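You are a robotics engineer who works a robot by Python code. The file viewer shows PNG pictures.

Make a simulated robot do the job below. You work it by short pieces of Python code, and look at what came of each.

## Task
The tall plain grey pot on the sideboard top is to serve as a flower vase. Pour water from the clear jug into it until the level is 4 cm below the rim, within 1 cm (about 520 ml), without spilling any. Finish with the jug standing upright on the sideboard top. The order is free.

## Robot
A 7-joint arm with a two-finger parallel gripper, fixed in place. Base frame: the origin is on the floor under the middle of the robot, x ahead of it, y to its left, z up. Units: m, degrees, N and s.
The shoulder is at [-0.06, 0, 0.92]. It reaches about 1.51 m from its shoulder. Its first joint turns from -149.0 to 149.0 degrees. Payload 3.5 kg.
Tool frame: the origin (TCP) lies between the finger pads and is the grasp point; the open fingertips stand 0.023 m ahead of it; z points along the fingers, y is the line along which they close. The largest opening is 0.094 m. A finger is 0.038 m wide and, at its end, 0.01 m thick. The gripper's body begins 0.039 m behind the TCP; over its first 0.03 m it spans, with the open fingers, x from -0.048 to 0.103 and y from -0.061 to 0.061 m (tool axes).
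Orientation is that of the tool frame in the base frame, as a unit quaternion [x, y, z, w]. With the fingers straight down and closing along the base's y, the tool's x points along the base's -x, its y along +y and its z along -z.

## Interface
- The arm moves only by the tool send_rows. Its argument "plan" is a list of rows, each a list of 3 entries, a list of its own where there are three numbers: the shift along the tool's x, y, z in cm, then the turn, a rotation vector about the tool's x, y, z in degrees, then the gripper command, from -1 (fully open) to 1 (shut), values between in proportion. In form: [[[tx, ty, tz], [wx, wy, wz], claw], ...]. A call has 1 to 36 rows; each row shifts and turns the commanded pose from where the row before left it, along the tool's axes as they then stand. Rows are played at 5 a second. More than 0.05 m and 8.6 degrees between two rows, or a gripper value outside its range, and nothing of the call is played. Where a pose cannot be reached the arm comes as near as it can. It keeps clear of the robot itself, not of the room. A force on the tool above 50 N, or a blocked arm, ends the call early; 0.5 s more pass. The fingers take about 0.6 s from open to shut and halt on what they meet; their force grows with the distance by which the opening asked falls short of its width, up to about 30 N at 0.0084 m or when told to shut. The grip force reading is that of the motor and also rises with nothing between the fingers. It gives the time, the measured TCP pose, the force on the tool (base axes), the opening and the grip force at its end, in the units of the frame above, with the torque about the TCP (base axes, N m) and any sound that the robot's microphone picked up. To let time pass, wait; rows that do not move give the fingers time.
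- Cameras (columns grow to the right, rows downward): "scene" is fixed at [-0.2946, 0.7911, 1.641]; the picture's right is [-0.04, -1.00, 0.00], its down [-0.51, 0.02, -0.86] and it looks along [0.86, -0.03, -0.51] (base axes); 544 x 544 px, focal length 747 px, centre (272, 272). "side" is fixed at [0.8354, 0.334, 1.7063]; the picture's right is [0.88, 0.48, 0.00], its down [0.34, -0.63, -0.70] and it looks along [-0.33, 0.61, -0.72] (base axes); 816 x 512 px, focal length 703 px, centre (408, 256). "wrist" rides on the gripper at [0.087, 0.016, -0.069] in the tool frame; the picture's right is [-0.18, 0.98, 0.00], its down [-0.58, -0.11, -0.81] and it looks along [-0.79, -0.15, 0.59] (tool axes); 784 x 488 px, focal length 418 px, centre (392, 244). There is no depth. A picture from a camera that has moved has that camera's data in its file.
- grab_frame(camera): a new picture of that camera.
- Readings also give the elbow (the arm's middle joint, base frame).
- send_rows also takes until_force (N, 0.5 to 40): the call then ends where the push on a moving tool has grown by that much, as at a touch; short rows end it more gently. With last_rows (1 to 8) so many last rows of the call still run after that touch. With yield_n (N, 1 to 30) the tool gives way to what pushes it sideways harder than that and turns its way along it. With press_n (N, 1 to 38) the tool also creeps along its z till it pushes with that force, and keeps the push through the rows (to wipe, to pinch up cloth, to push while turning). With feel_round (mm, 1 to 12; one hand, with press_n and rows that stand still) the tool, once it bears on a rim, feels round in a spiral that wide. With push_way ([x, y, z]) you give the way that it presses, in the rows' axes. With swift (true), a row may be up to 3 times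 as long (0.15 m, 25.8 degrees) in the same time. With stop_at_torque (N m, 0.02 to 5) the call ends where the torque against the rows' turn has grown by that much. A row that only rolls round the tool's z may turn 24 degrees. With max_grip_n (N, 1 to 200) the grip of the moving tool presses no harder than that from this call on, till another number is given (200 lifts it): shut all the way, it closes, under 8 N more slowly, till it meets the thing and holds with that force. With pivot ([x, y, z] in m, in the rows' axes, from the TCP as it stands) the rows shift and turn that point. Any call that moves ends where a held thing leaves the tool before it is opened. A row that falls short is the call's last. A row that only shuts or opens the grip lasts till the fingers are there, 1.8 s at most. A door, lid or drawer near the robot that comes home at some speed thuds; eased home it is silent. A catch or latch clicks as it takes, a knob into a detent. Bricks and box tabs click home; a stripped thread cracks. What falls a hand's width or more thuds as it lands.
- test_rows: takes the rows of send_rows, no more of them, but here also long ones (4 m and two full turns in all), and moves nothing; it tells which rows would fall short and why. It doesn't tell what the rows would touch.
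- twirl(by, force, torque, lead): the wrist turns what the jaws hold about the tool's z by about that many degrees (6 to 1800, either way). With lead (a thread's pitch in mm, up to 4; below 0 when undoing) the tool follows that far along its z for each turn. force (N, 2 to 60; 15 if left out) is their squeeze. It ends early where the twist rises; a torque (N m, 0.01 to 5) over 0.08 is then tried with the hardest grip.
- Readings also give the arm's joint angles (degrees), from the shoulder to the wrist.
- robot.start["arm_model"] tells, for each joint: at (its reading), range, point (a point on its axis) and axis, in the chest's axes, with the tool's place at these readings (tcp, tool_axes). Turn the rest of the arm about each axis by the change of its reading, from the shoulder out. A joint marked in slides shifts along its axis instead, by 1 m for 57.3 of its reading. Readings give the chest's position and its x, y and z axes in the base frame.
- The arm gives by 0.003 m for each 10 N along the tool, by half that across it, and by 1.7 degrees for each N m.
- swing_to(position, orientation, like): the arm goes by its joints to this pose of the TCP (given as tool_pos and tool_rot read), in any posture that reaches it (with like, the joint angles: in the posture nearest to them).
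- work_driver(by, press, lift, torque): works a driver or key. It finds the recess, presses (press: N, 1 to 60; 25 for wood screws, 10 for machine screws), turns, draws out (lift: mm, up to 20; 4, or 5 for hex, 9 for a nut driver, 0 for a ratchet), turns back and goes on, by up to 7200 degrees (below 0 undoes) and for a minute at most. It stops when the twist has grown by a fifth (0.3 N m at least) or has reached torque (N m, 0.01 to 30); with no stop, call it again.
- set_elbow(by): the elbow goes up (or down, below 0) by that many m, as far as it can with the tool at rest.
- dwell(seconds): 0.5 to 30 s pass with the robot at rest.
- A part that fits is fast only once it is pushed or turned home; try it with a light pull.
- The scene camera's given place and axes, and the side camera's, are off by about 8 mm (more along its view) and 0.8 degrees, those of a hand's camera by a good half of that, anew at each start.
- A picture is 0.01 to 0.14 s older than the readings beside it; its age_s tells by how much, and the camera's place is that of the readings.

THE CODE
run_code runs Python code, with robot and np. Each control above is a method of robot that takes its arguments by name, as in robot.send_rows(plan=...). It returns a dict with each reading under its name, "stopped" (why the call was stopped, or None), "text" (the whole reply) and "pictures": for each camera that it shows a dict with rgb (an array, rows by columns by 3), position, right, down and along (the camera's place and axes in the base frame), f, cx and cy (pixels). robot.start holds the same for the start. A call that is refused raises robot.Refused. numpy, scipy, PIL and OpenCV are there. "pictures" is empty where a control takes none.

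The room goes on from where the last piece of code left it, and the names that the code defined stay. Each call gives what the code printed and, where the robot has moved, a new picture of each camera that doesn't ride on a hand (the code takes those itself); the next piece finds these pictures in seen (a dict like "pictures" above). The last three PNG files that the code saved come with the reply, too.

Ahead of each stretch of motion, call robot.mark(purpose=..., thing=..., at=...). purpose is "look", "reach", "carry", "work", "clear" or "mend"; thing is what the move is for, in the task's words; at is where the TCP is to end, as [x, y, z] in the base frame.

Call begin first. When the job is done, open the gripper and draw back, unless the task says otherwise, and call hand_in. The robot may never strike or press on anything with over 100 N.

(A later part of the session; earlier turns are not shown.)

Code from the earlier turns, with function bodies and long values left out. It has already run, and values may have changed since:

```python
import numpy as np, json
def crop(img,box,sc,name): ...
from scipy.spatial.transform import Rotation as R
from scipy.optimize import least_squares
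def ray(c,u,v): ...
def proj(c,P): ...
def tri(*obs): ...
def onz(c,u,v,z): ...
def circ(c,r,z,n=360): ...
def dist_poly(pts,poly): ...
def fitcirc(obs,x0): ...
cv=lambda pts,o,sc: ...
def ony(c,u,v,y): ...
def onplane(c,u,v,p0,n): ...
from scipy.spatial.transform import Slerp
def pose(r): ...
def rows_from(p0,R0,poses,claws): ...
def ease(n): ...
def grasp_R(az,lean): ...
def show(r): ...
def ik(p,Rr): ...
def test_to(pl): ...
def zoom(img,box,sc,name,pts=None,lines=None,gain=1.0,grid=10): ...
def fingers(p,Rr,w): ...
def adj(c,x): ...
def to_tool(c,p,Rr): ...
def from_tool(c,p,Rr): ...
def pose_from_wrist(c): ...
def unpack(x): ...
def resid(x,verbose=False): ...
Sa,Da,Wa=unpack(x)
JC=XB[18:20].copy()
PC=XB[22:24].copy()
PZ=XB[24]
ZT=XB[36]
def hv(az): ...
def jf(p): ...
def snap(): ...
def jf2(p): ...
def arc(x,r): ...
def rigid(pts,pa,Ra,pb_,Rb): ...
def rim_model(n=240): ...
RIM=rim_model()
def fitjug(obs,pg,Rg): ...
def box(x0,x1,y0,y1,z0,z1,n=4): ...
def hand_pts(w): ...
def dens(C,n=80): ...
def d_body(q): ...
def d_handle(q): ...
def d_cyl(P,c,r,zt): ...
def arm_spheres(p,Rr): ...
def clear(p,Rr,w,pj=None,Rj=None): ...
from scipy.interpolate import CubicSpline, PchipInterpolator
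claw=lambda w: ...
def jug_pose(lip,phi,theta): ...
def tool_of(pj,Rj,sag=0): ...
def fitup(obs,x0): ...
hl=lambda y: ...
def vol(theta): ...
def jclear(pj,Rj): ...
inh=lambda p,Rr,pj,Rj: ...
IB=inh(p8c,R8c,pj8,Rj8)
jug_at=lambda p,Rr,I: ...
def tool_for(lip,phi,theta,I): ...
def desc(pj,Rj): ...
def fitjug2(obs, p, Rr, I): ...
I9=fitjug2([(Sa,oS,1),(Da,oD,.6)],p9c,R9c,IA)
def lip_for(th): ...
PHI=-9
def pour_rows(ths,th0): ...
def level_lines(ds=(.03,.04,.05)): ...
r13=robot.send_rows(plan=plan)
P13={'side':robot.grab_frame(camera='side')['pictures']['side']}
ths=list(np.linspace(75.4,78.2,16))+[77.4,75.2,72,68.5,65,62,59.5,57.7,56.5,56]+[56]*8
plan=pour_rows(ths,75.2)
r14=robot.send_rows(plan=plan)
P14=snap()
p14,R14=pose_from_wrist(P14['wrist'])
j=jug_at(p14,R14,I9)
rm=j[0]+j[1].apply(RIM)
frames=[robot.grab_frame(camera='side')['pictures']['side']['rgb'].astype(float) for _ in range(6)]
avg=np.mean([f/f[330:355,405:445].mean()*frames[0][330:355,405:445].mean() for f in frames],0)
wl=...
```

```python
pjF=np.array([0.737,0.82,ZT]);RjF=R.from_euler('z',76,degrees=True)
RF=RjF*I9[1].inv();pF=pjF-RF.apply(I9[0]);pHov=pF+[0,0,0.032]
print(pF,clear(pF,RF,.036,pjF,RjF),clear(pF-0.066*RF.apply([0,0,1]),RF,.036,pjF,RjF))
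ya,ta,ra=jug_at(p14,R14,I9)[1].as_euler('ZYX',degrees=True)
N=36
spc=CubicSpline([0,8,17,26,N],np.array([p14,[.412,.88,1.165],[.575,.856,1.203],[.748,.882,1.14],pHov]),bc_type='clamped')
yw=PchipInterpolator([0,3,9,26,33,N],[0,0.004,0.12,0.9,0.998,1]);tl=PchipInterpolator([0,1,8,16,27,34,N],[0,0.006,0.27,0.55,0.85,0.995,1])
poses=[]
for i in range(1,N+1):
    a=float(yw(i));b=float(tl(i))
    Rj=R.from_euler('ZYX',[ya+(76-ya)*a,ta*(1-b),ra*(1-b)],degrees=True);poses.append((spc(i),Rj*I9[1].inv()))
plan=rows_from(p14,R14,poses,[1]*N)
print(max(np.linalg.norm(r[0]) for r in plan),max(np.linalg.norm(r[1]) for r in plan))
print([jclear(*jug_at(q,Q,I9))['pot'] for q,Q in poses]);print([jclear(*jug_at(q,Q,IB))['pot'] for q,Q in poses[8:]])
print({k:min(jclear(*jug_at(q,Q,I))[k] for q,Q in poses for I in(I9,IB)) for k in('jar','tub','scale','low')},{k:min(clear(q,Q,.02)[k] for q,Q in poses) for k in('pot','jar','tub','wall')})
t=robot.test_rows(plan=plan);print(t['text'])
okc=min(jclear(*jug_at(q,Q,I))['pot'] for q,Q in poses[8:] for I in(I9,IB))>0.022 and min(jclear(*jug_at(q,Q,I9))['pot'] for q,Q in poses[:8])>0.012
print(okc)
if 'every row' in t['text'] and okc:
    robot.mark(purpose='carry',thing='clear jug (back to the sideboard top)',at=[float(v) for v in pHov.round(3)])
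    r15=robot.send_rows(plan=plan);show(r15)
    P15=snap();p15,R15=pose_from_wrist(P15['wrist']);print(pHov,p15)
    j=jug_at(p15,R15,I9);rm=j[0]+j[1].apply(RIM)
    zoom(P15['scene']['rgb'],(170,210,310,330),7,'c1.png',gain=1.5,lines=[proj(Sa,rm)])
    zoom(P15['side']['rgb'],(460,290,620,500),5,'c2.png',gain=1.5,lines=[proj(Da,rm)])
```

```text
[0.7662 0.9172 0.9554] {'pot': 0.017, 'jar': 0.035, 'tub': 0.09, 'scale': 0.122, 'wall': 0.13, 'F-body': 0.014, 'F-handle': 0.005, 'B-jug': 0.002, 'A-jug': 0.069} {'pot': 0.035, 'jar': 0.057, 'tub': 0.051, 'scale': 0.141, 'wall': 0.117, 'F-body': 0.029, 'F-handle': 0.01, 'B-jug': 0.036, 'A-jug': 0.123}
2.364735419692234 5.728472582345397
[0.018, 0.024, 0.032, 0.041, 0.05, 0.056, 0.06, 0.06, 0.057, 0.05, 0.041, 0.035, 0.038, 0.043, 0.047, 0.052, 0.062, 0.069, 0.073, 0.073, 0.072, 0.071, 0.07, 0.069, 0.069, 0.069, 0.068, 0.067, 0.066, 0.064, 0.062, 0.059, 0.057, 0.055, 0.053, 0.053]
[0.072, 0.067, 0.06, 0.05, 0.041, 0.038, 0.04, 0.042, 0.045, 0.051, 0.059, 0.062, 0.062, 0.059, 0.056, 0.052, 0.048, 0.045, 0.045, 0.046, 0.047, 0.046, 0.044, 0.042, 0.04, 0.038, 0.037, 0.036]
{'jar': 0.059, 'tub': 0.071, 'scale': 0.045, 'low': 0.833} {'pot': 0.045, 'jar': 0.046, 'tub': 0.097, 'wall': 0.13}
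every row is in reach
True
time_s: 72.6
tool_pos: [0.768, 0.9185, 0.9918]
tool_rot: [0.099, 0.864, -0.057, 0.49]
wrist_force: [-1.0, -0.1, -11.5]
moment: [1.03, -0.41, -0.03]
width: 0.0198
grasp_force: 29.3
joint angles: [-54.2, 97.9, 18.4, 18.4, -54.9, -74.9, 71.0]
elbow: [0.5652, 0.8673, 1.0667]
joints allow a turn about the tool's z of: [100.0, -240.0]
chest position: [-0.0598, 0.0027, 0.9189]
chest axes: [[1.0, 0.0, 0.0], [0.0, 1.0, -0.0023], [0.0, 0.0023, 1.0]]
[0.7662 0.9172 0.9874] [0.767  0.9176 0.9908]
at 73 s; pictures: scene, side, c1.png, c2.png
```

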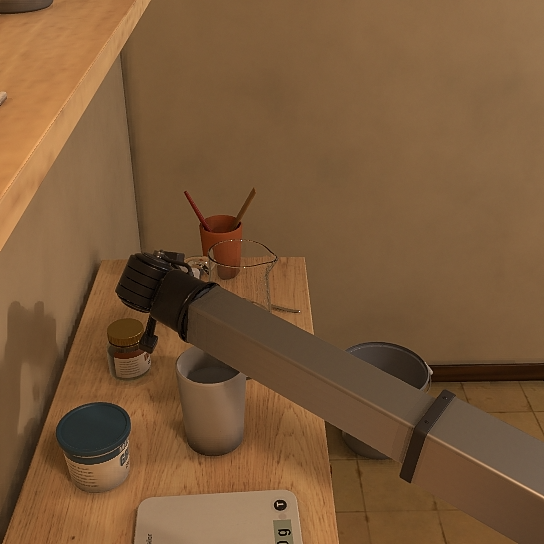

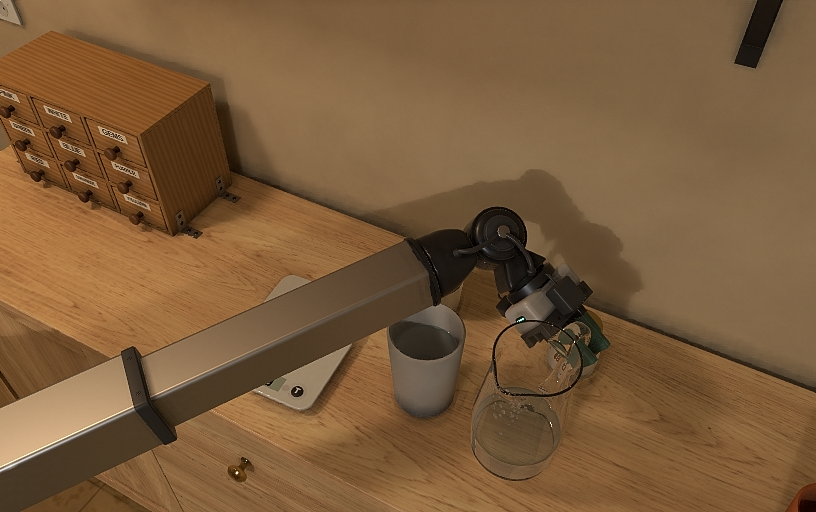

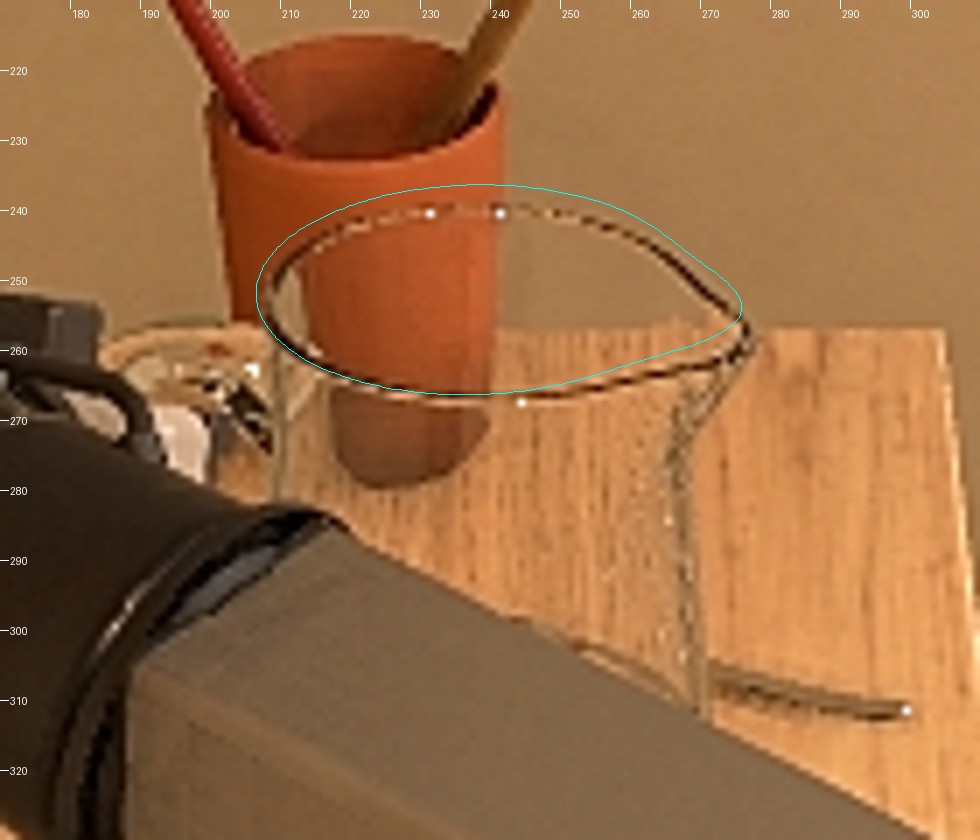

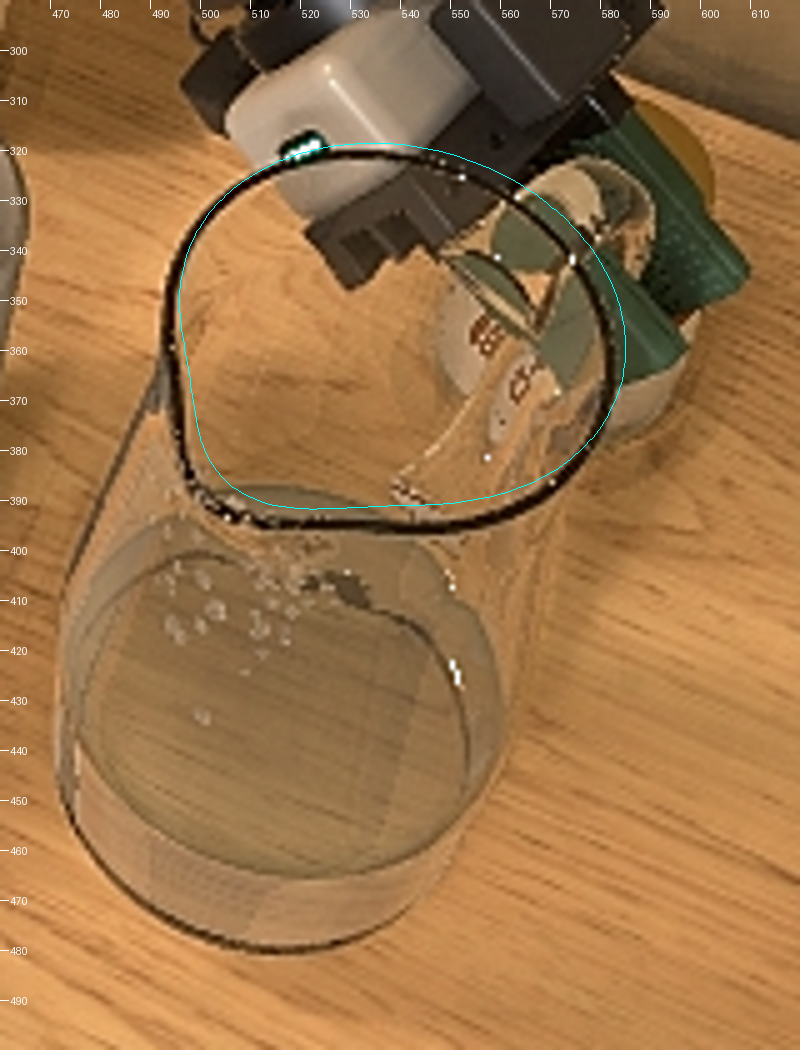

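```python
oS=cv([(270,305),(290,265),(350,228),(430,212),(500,211),(590,220),(670,262),(735,315),(745,345),(700,368),(610,387),(520,399),(430,400),(350,385),(295,352)],(170,210),7)
oD=cv([(168,330),(180,255),(240,187),(340,154),(440,165),(520,203),(580,265),(610,350),(600,430),(550,492),(450,527),(330,523),(240,518),(192,485),(177,420)],(460,290),5)
I15=fitjug2([(Sa,oS,1),(Da,oD,1)],p15,R15,I9);pj,Rj=jug_at(p15,R15,I15);print(desc(pj,Rj),pj,jclear(pj,Rj))
pj_,Rj_=jug_at(p15,R15,I9);print(desc(pj_,Rj_),pj_)
# end pose: the jug upright with its base where it hangs now
pjF=np.r_[pj[:2],ZT];RjF=R.from_euler('z',Rj_.as_euler('ZYX')[0]);RF=RjF*I9[1].inv();pF=pjF-RF.apply(I9[0])
print(pjF,pF,pF-p15,clear(pF,RF,.036,pjF,RjF))
n=11;t_=np.arange(1,n+1)/n;e=1-(1-t_*t_*(3-2*t_))**1.4;sl=Slerp([0,1],R.concatenate([R15,RF]));poses=[]
for s_ in e:
    k=np.clip((s_-.8)/.2,0,1);q=p15+(pF-p15)*[k,k,s_]+[0,0,-.0004*s_];poses.append((q,sl(s_)))
poses+=[poses[-1]]*4
plan=rows_from(p15,R15,poses,[1]*len(poses))
if np.linalg.norm((pF-p15)[:2])<.015:
    robot.mark(purpose='carry',thing='clear jug (set it down)',at=[float(v) for v in pF.round(3)])
    r16=robot.send_rows(plan=plan);show(r16)
    P16=snap();p16,R16=pose_from_wrist(P16['wrist']);print(p16)
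    rm=pjF+RjF.apply(RIM)
    zoom(P16['scene']['rgb'],(170,220,310,340),7,'c1.png',gain=1.5,lines=[proj(Sa,rm)])
    zoom(P16['side']['rgb'],(460,300,620,510),5,'c2.png',gain=1.5,lines=[proj(Da,rm),proj(Da,circ(pjF,.055,ZT+.003))])
```

```text
shift [ 0.0009 -0.0012  0.0015] turn [1.7536 3.1061 2.8463] res 0.30378357939024075
{'lip': [0.718, 0.759, 1.059], 'tilt': 3.6, 'ypr': [72.8, -1.5, 3.2]} [0.7268 0.8265 0.8518] {'pot': 0.044, 'jar': 0.066, 'tub': 0.184, 'scale': 0.184, 'low': 0.849}
{'lip': [0.723, 0.761, 1.064], 'tilt': 0.2, 'ypr': [75.8, -0.2, 0.1]} [0.7375 0.8208 0.8552]
[0.7268 0.8265 0.8202] [0.7563 0.9236 0.9554] [-0.0107  0.006  -0.0353] {'pot': 0.018, 'jar': 0.033, 'tub': 0.078, 'scale': 0.121, 'wall': 0.123, 'F-body': 0.014, 'F-handle': 0.005, 'B-jug': 0.002, 'A-jug': 0.069}
time_s: 75.6
tool_pos: [0.7583, 0.9246, 0.9544]
tool_rot: [0.095, 0.863, -0.063, 0.491]
wrist_force: [-0.6, 1.1, -3.6]
mean force: [-0.44, 1.13, -3.74]
moment: [0.57, -0.44, 0.0]
width: 0.0199
grasp_force: 27.8
joint angles: [-54.8, 96.1, 18.3, 18.3, -55.9, -74.8, 72.3]
elbow: [0.5576, 0.873, 1.0333]
joints allow a turn about the tool's z of: [100.0, -240.0]
chest position: [-0.06, 0.0024, 0.9189]
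chest axes: [[1.0, 0.0, 0.0002], [0.0, 1.0, -0.002], [-0.0002, 0.002, 1.0]]
[0.7577 0.9247 0.9564]
at 76 s; pictures: scene, side, c1.png, c2.png
```

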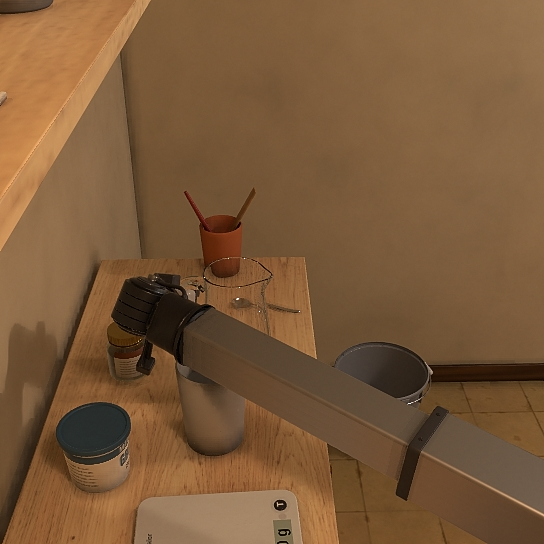

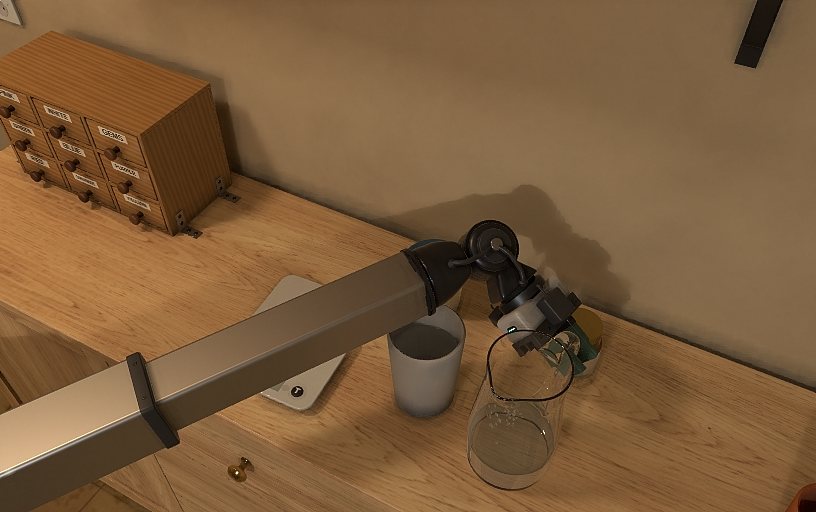

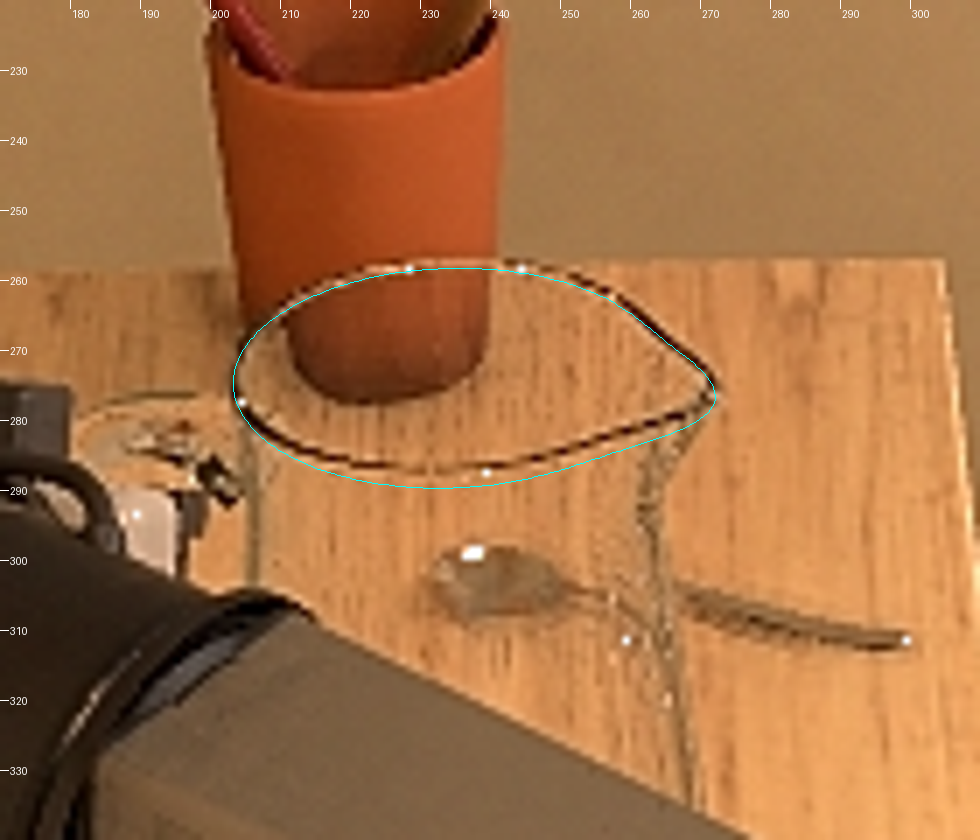

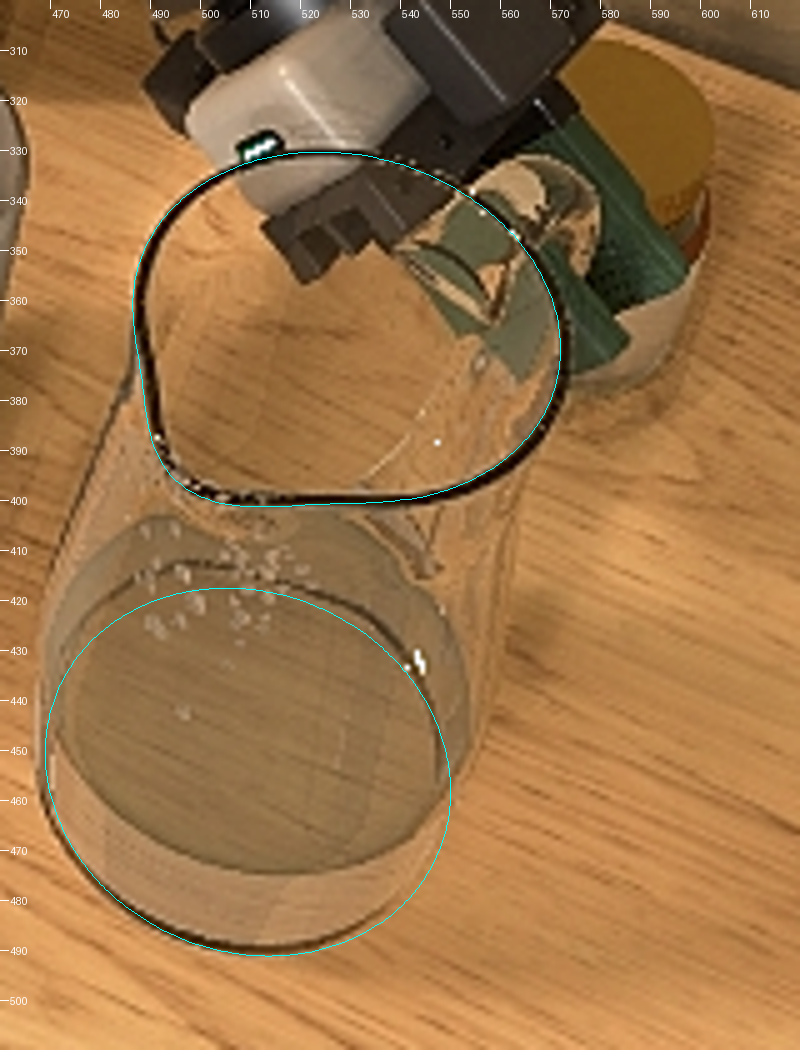

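```python
zb=-R16.apply([0,0,1])
poses=[(p16+[0,0,-.0005],R16)]*5;ws=[.018,.023,.03,.038,.038]
N=15
pOut=np.array([0.655,0.925,1.12])
spc=PchipInterpolator([0,1,3,6,9,14,N],np.array([p16,p16+.003*zb,p16+.022*zb,p16+.066*zb,p16+.09*zb+[0,0,.03],pOut+[.001,.001,-.005],pOut]))
for i in range(1,N+1):
    poses.append((spc(i),R16));ws.append(float(np.interp(i,[0,8,14],[.038,.038,.094])))
cs=[clear(q,Q,w,pjF,RjF) for (q,Q),w in list(zip(poses,ws))[4:]]
mc={k:min(c[k] for c in cs) for k in cs[0]};print(mc,[c['F-handle'] for c in cs])
plan=rows_from(p16,R16,poses,[max(-1,claw(w)) for w in ws])
t=robot.test_rows(plan=plan);print(t['text'])
if 'every row' in t['text'] and mc['pot']>.012 and mc['F-handle']>0.002:
    robot.mark(purpose='clear',thing='clear jug',at=[float(v) for v in pOut])
    r17=robot.send_rows(plan=plan);show(r17)
    P17=snap()
    zoom(P17['scene']['rgb'],(40,230,330,544),3.2,'c1.png',gain=1.4,lines=[proj(Sa,pjF+RjF.apply(RIM)),proj(Sa,circ(PC,.05,PZ))],grid=0)
    zoom(P17['side']['rgb'],(330,230,630,512),3.6,'c2.png',gain=1.5,grid=0)
    zoom(P17['side']['rgb'],(380,290,480,370),10,'c3.png',gain=2.0,lines=[proj(Da,circ(PC,.044,PZ-d)[20:200]) for d in(.03,.05)])
```

```text
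{'pot': 0.017, 'jar': 0.032, 'tub': 0.044, 'scale': 0.121, 'wall': 0.102, 'F-body': 0.015, 'F-handle': 0.003, 'B-jug': 0.001, 'A-jug': 0.07} [0.004, 0.003, 0.004, 0.004, 0.003, 0.004, 0.009, 0.017, 0.027, 0.04, 0.053, 0.068, 0.084, 0.099, 0.109, 0.114]
every row is in reach
time_s: 80.4
tool_pos: [0.655, 0.9204, 1.1195]
tool_rot: [0.097, 0.864, -0.058, 0.491]
wrist_force: [-0.5, 0.2, -0.3]
moment: [0.0, -0.01, 0.01]
width: 0.0935
grasp_force: 0.0
joint angles: [-59.0, 104.6, 17.4, 17.4, -55.5, -82.7, 68.0]
elbow: [0.4622, 0.8694, 1.1821]
joints allow a turn about the tool's z of: [100.0, -240.0]
chest position: [-0.0606, 0.001, 0.9183]
chest axes: [[1.0, 0.0, 0.0003], [0.0, 1.0, -0.0018], [-0.0003, 0.0018, 1.0]]
at 80 s; pictures: scene, side, c1.png, c2.png, c3.png
```

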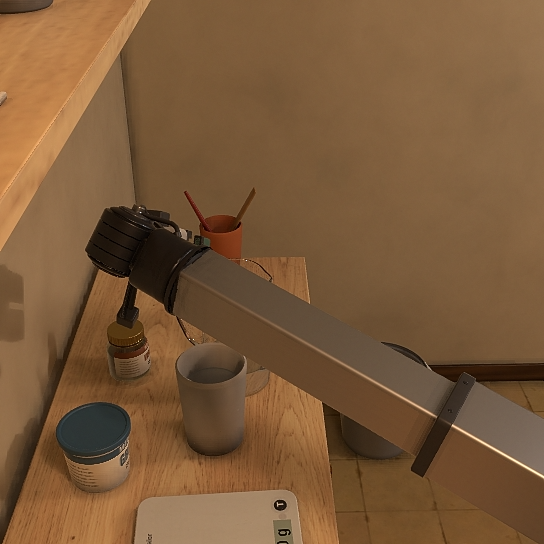

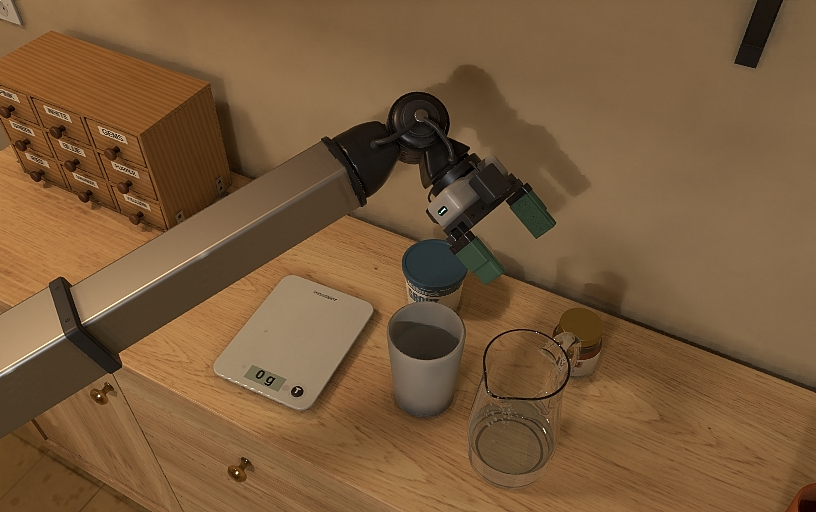

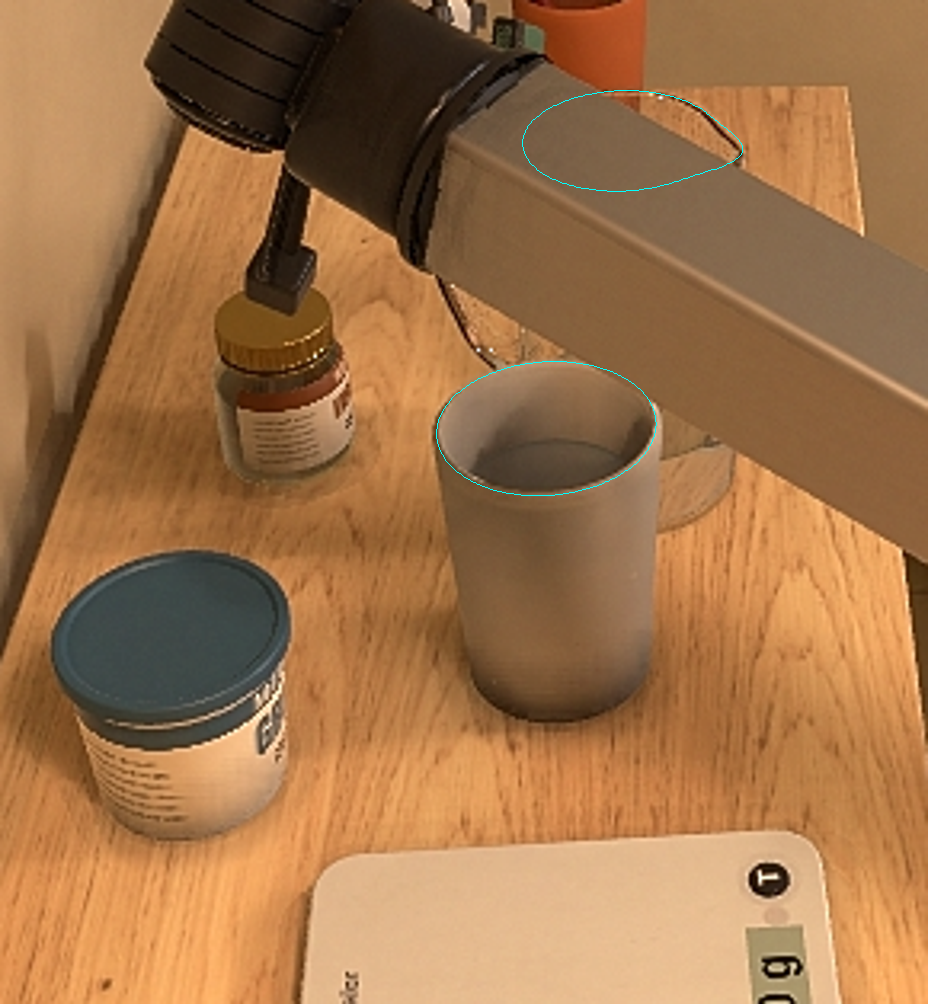

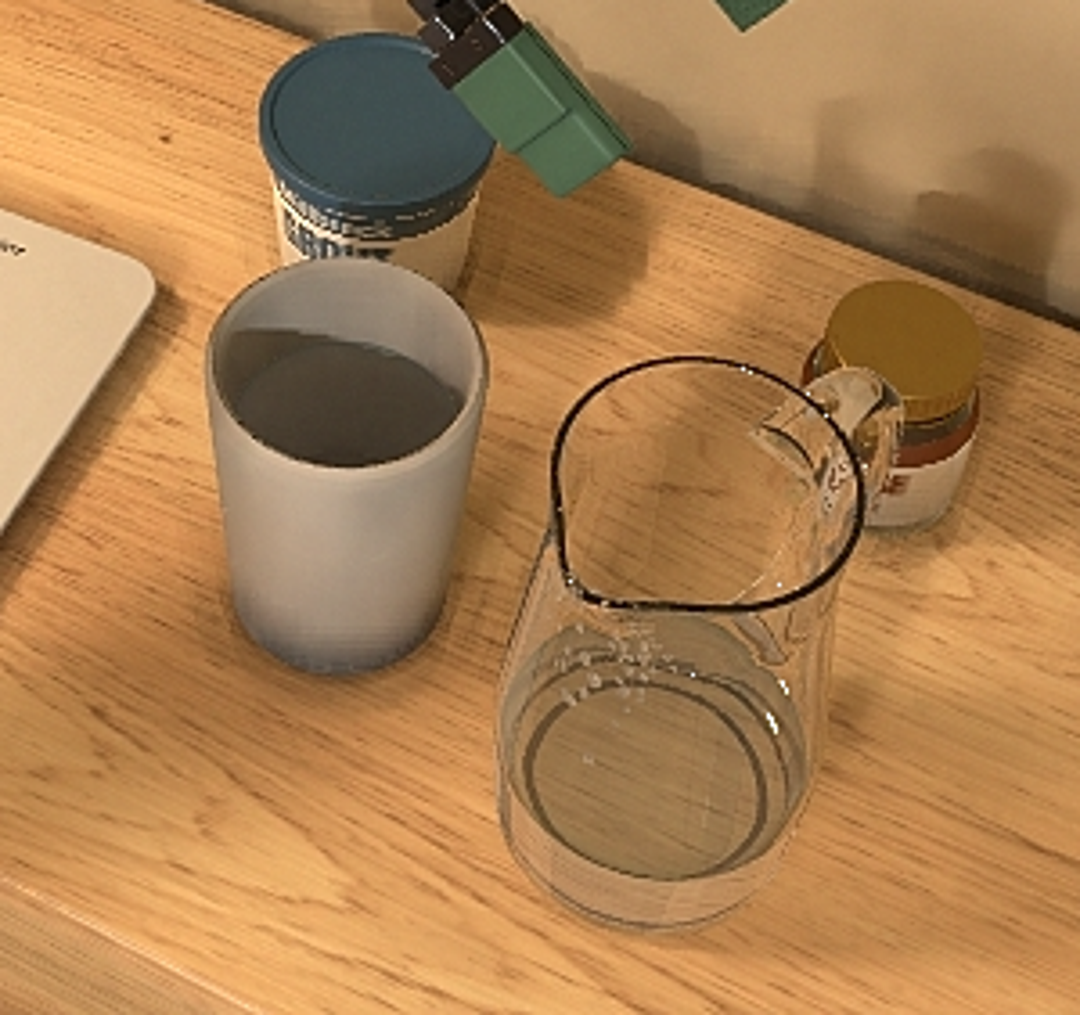

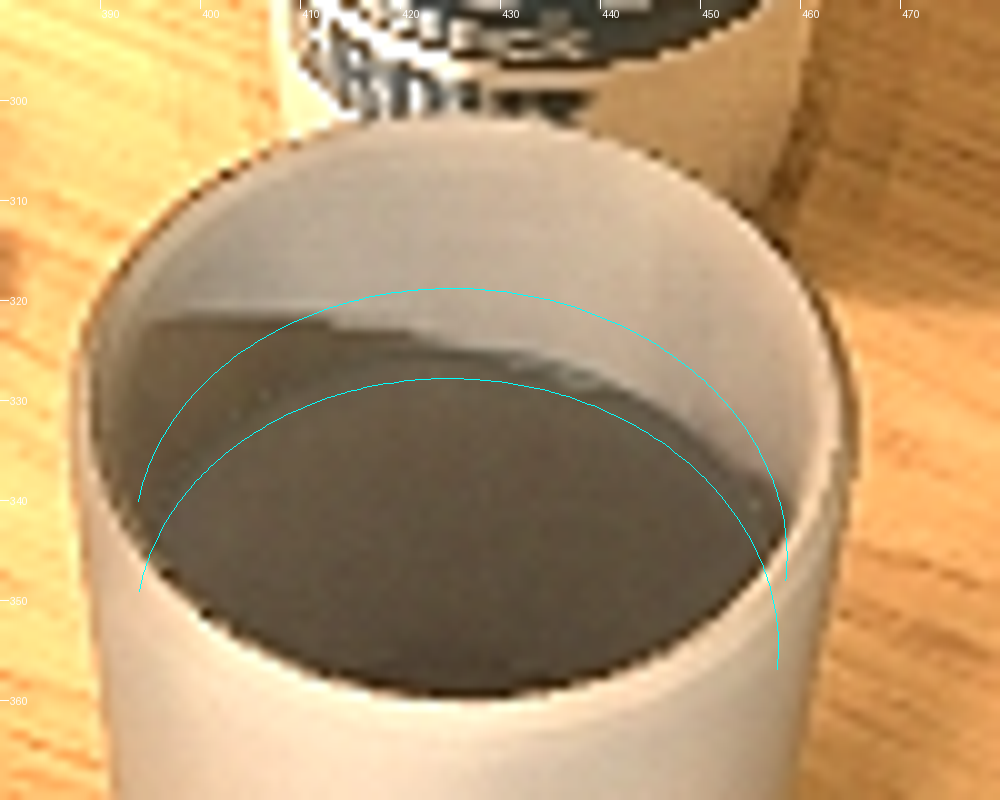

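```python
wS=cv([(478,466),(505,448),(550,439),(595,444),(625,456)],(40,230),3.2)
wD=cv([(230,400),(262,365),(330,346),(400,358),(450,392)],(330,230),3.6)
f=lambda x:np.r_[dist_poly(wS,proj(Sa,circ(PC,.044,x[0])))]
print('scene depth',PZ-least_squares(f,[PZ-.04],x_scale=.003).x)
f=lambda x:np.r_[dist_poly(wS,proj(Sa,circ(PC,x[1],x[0]))),dist_poly(wl,proj(Da,circ(PC,x[1],x[0])))]
s_=least_squares(f,[PZ-.04,.044],x_scale=.003);print('both: depth',PZ-s_.x[0],'radius',s_.x[1])
oD=cv([(553,470),(570,415),(620,372),(690,357),(760,372),(825,415),(860,480),(852,545),(810,590),(745,610),(670,606),(600,603),(570,580),(558,530)],(330,230),3.6)
x_,e_=fitup([(Da,oD),(Sa,cv([(700,112),(725,137),(742,153)],(40,230),3.2))],[*pjF[:2],1.33,ZT]);print('jug',x_,np.degrees(x_[2]),e_,'moved',np.linalg.norm(x_[:2]-JC))
```

```text
scene depth [0.0413]
both: depth 0.041262220406174 radius 0.04369082251717717
jug [0.7236 0.8266 1.2492 0.8197] 71.57593581413148 0.3008119664837407 moved 0.026810932928740927
at 80 s; pictures: none, as the robot has not moved
```

Request:
hand_in()

```text
Handed in.
```

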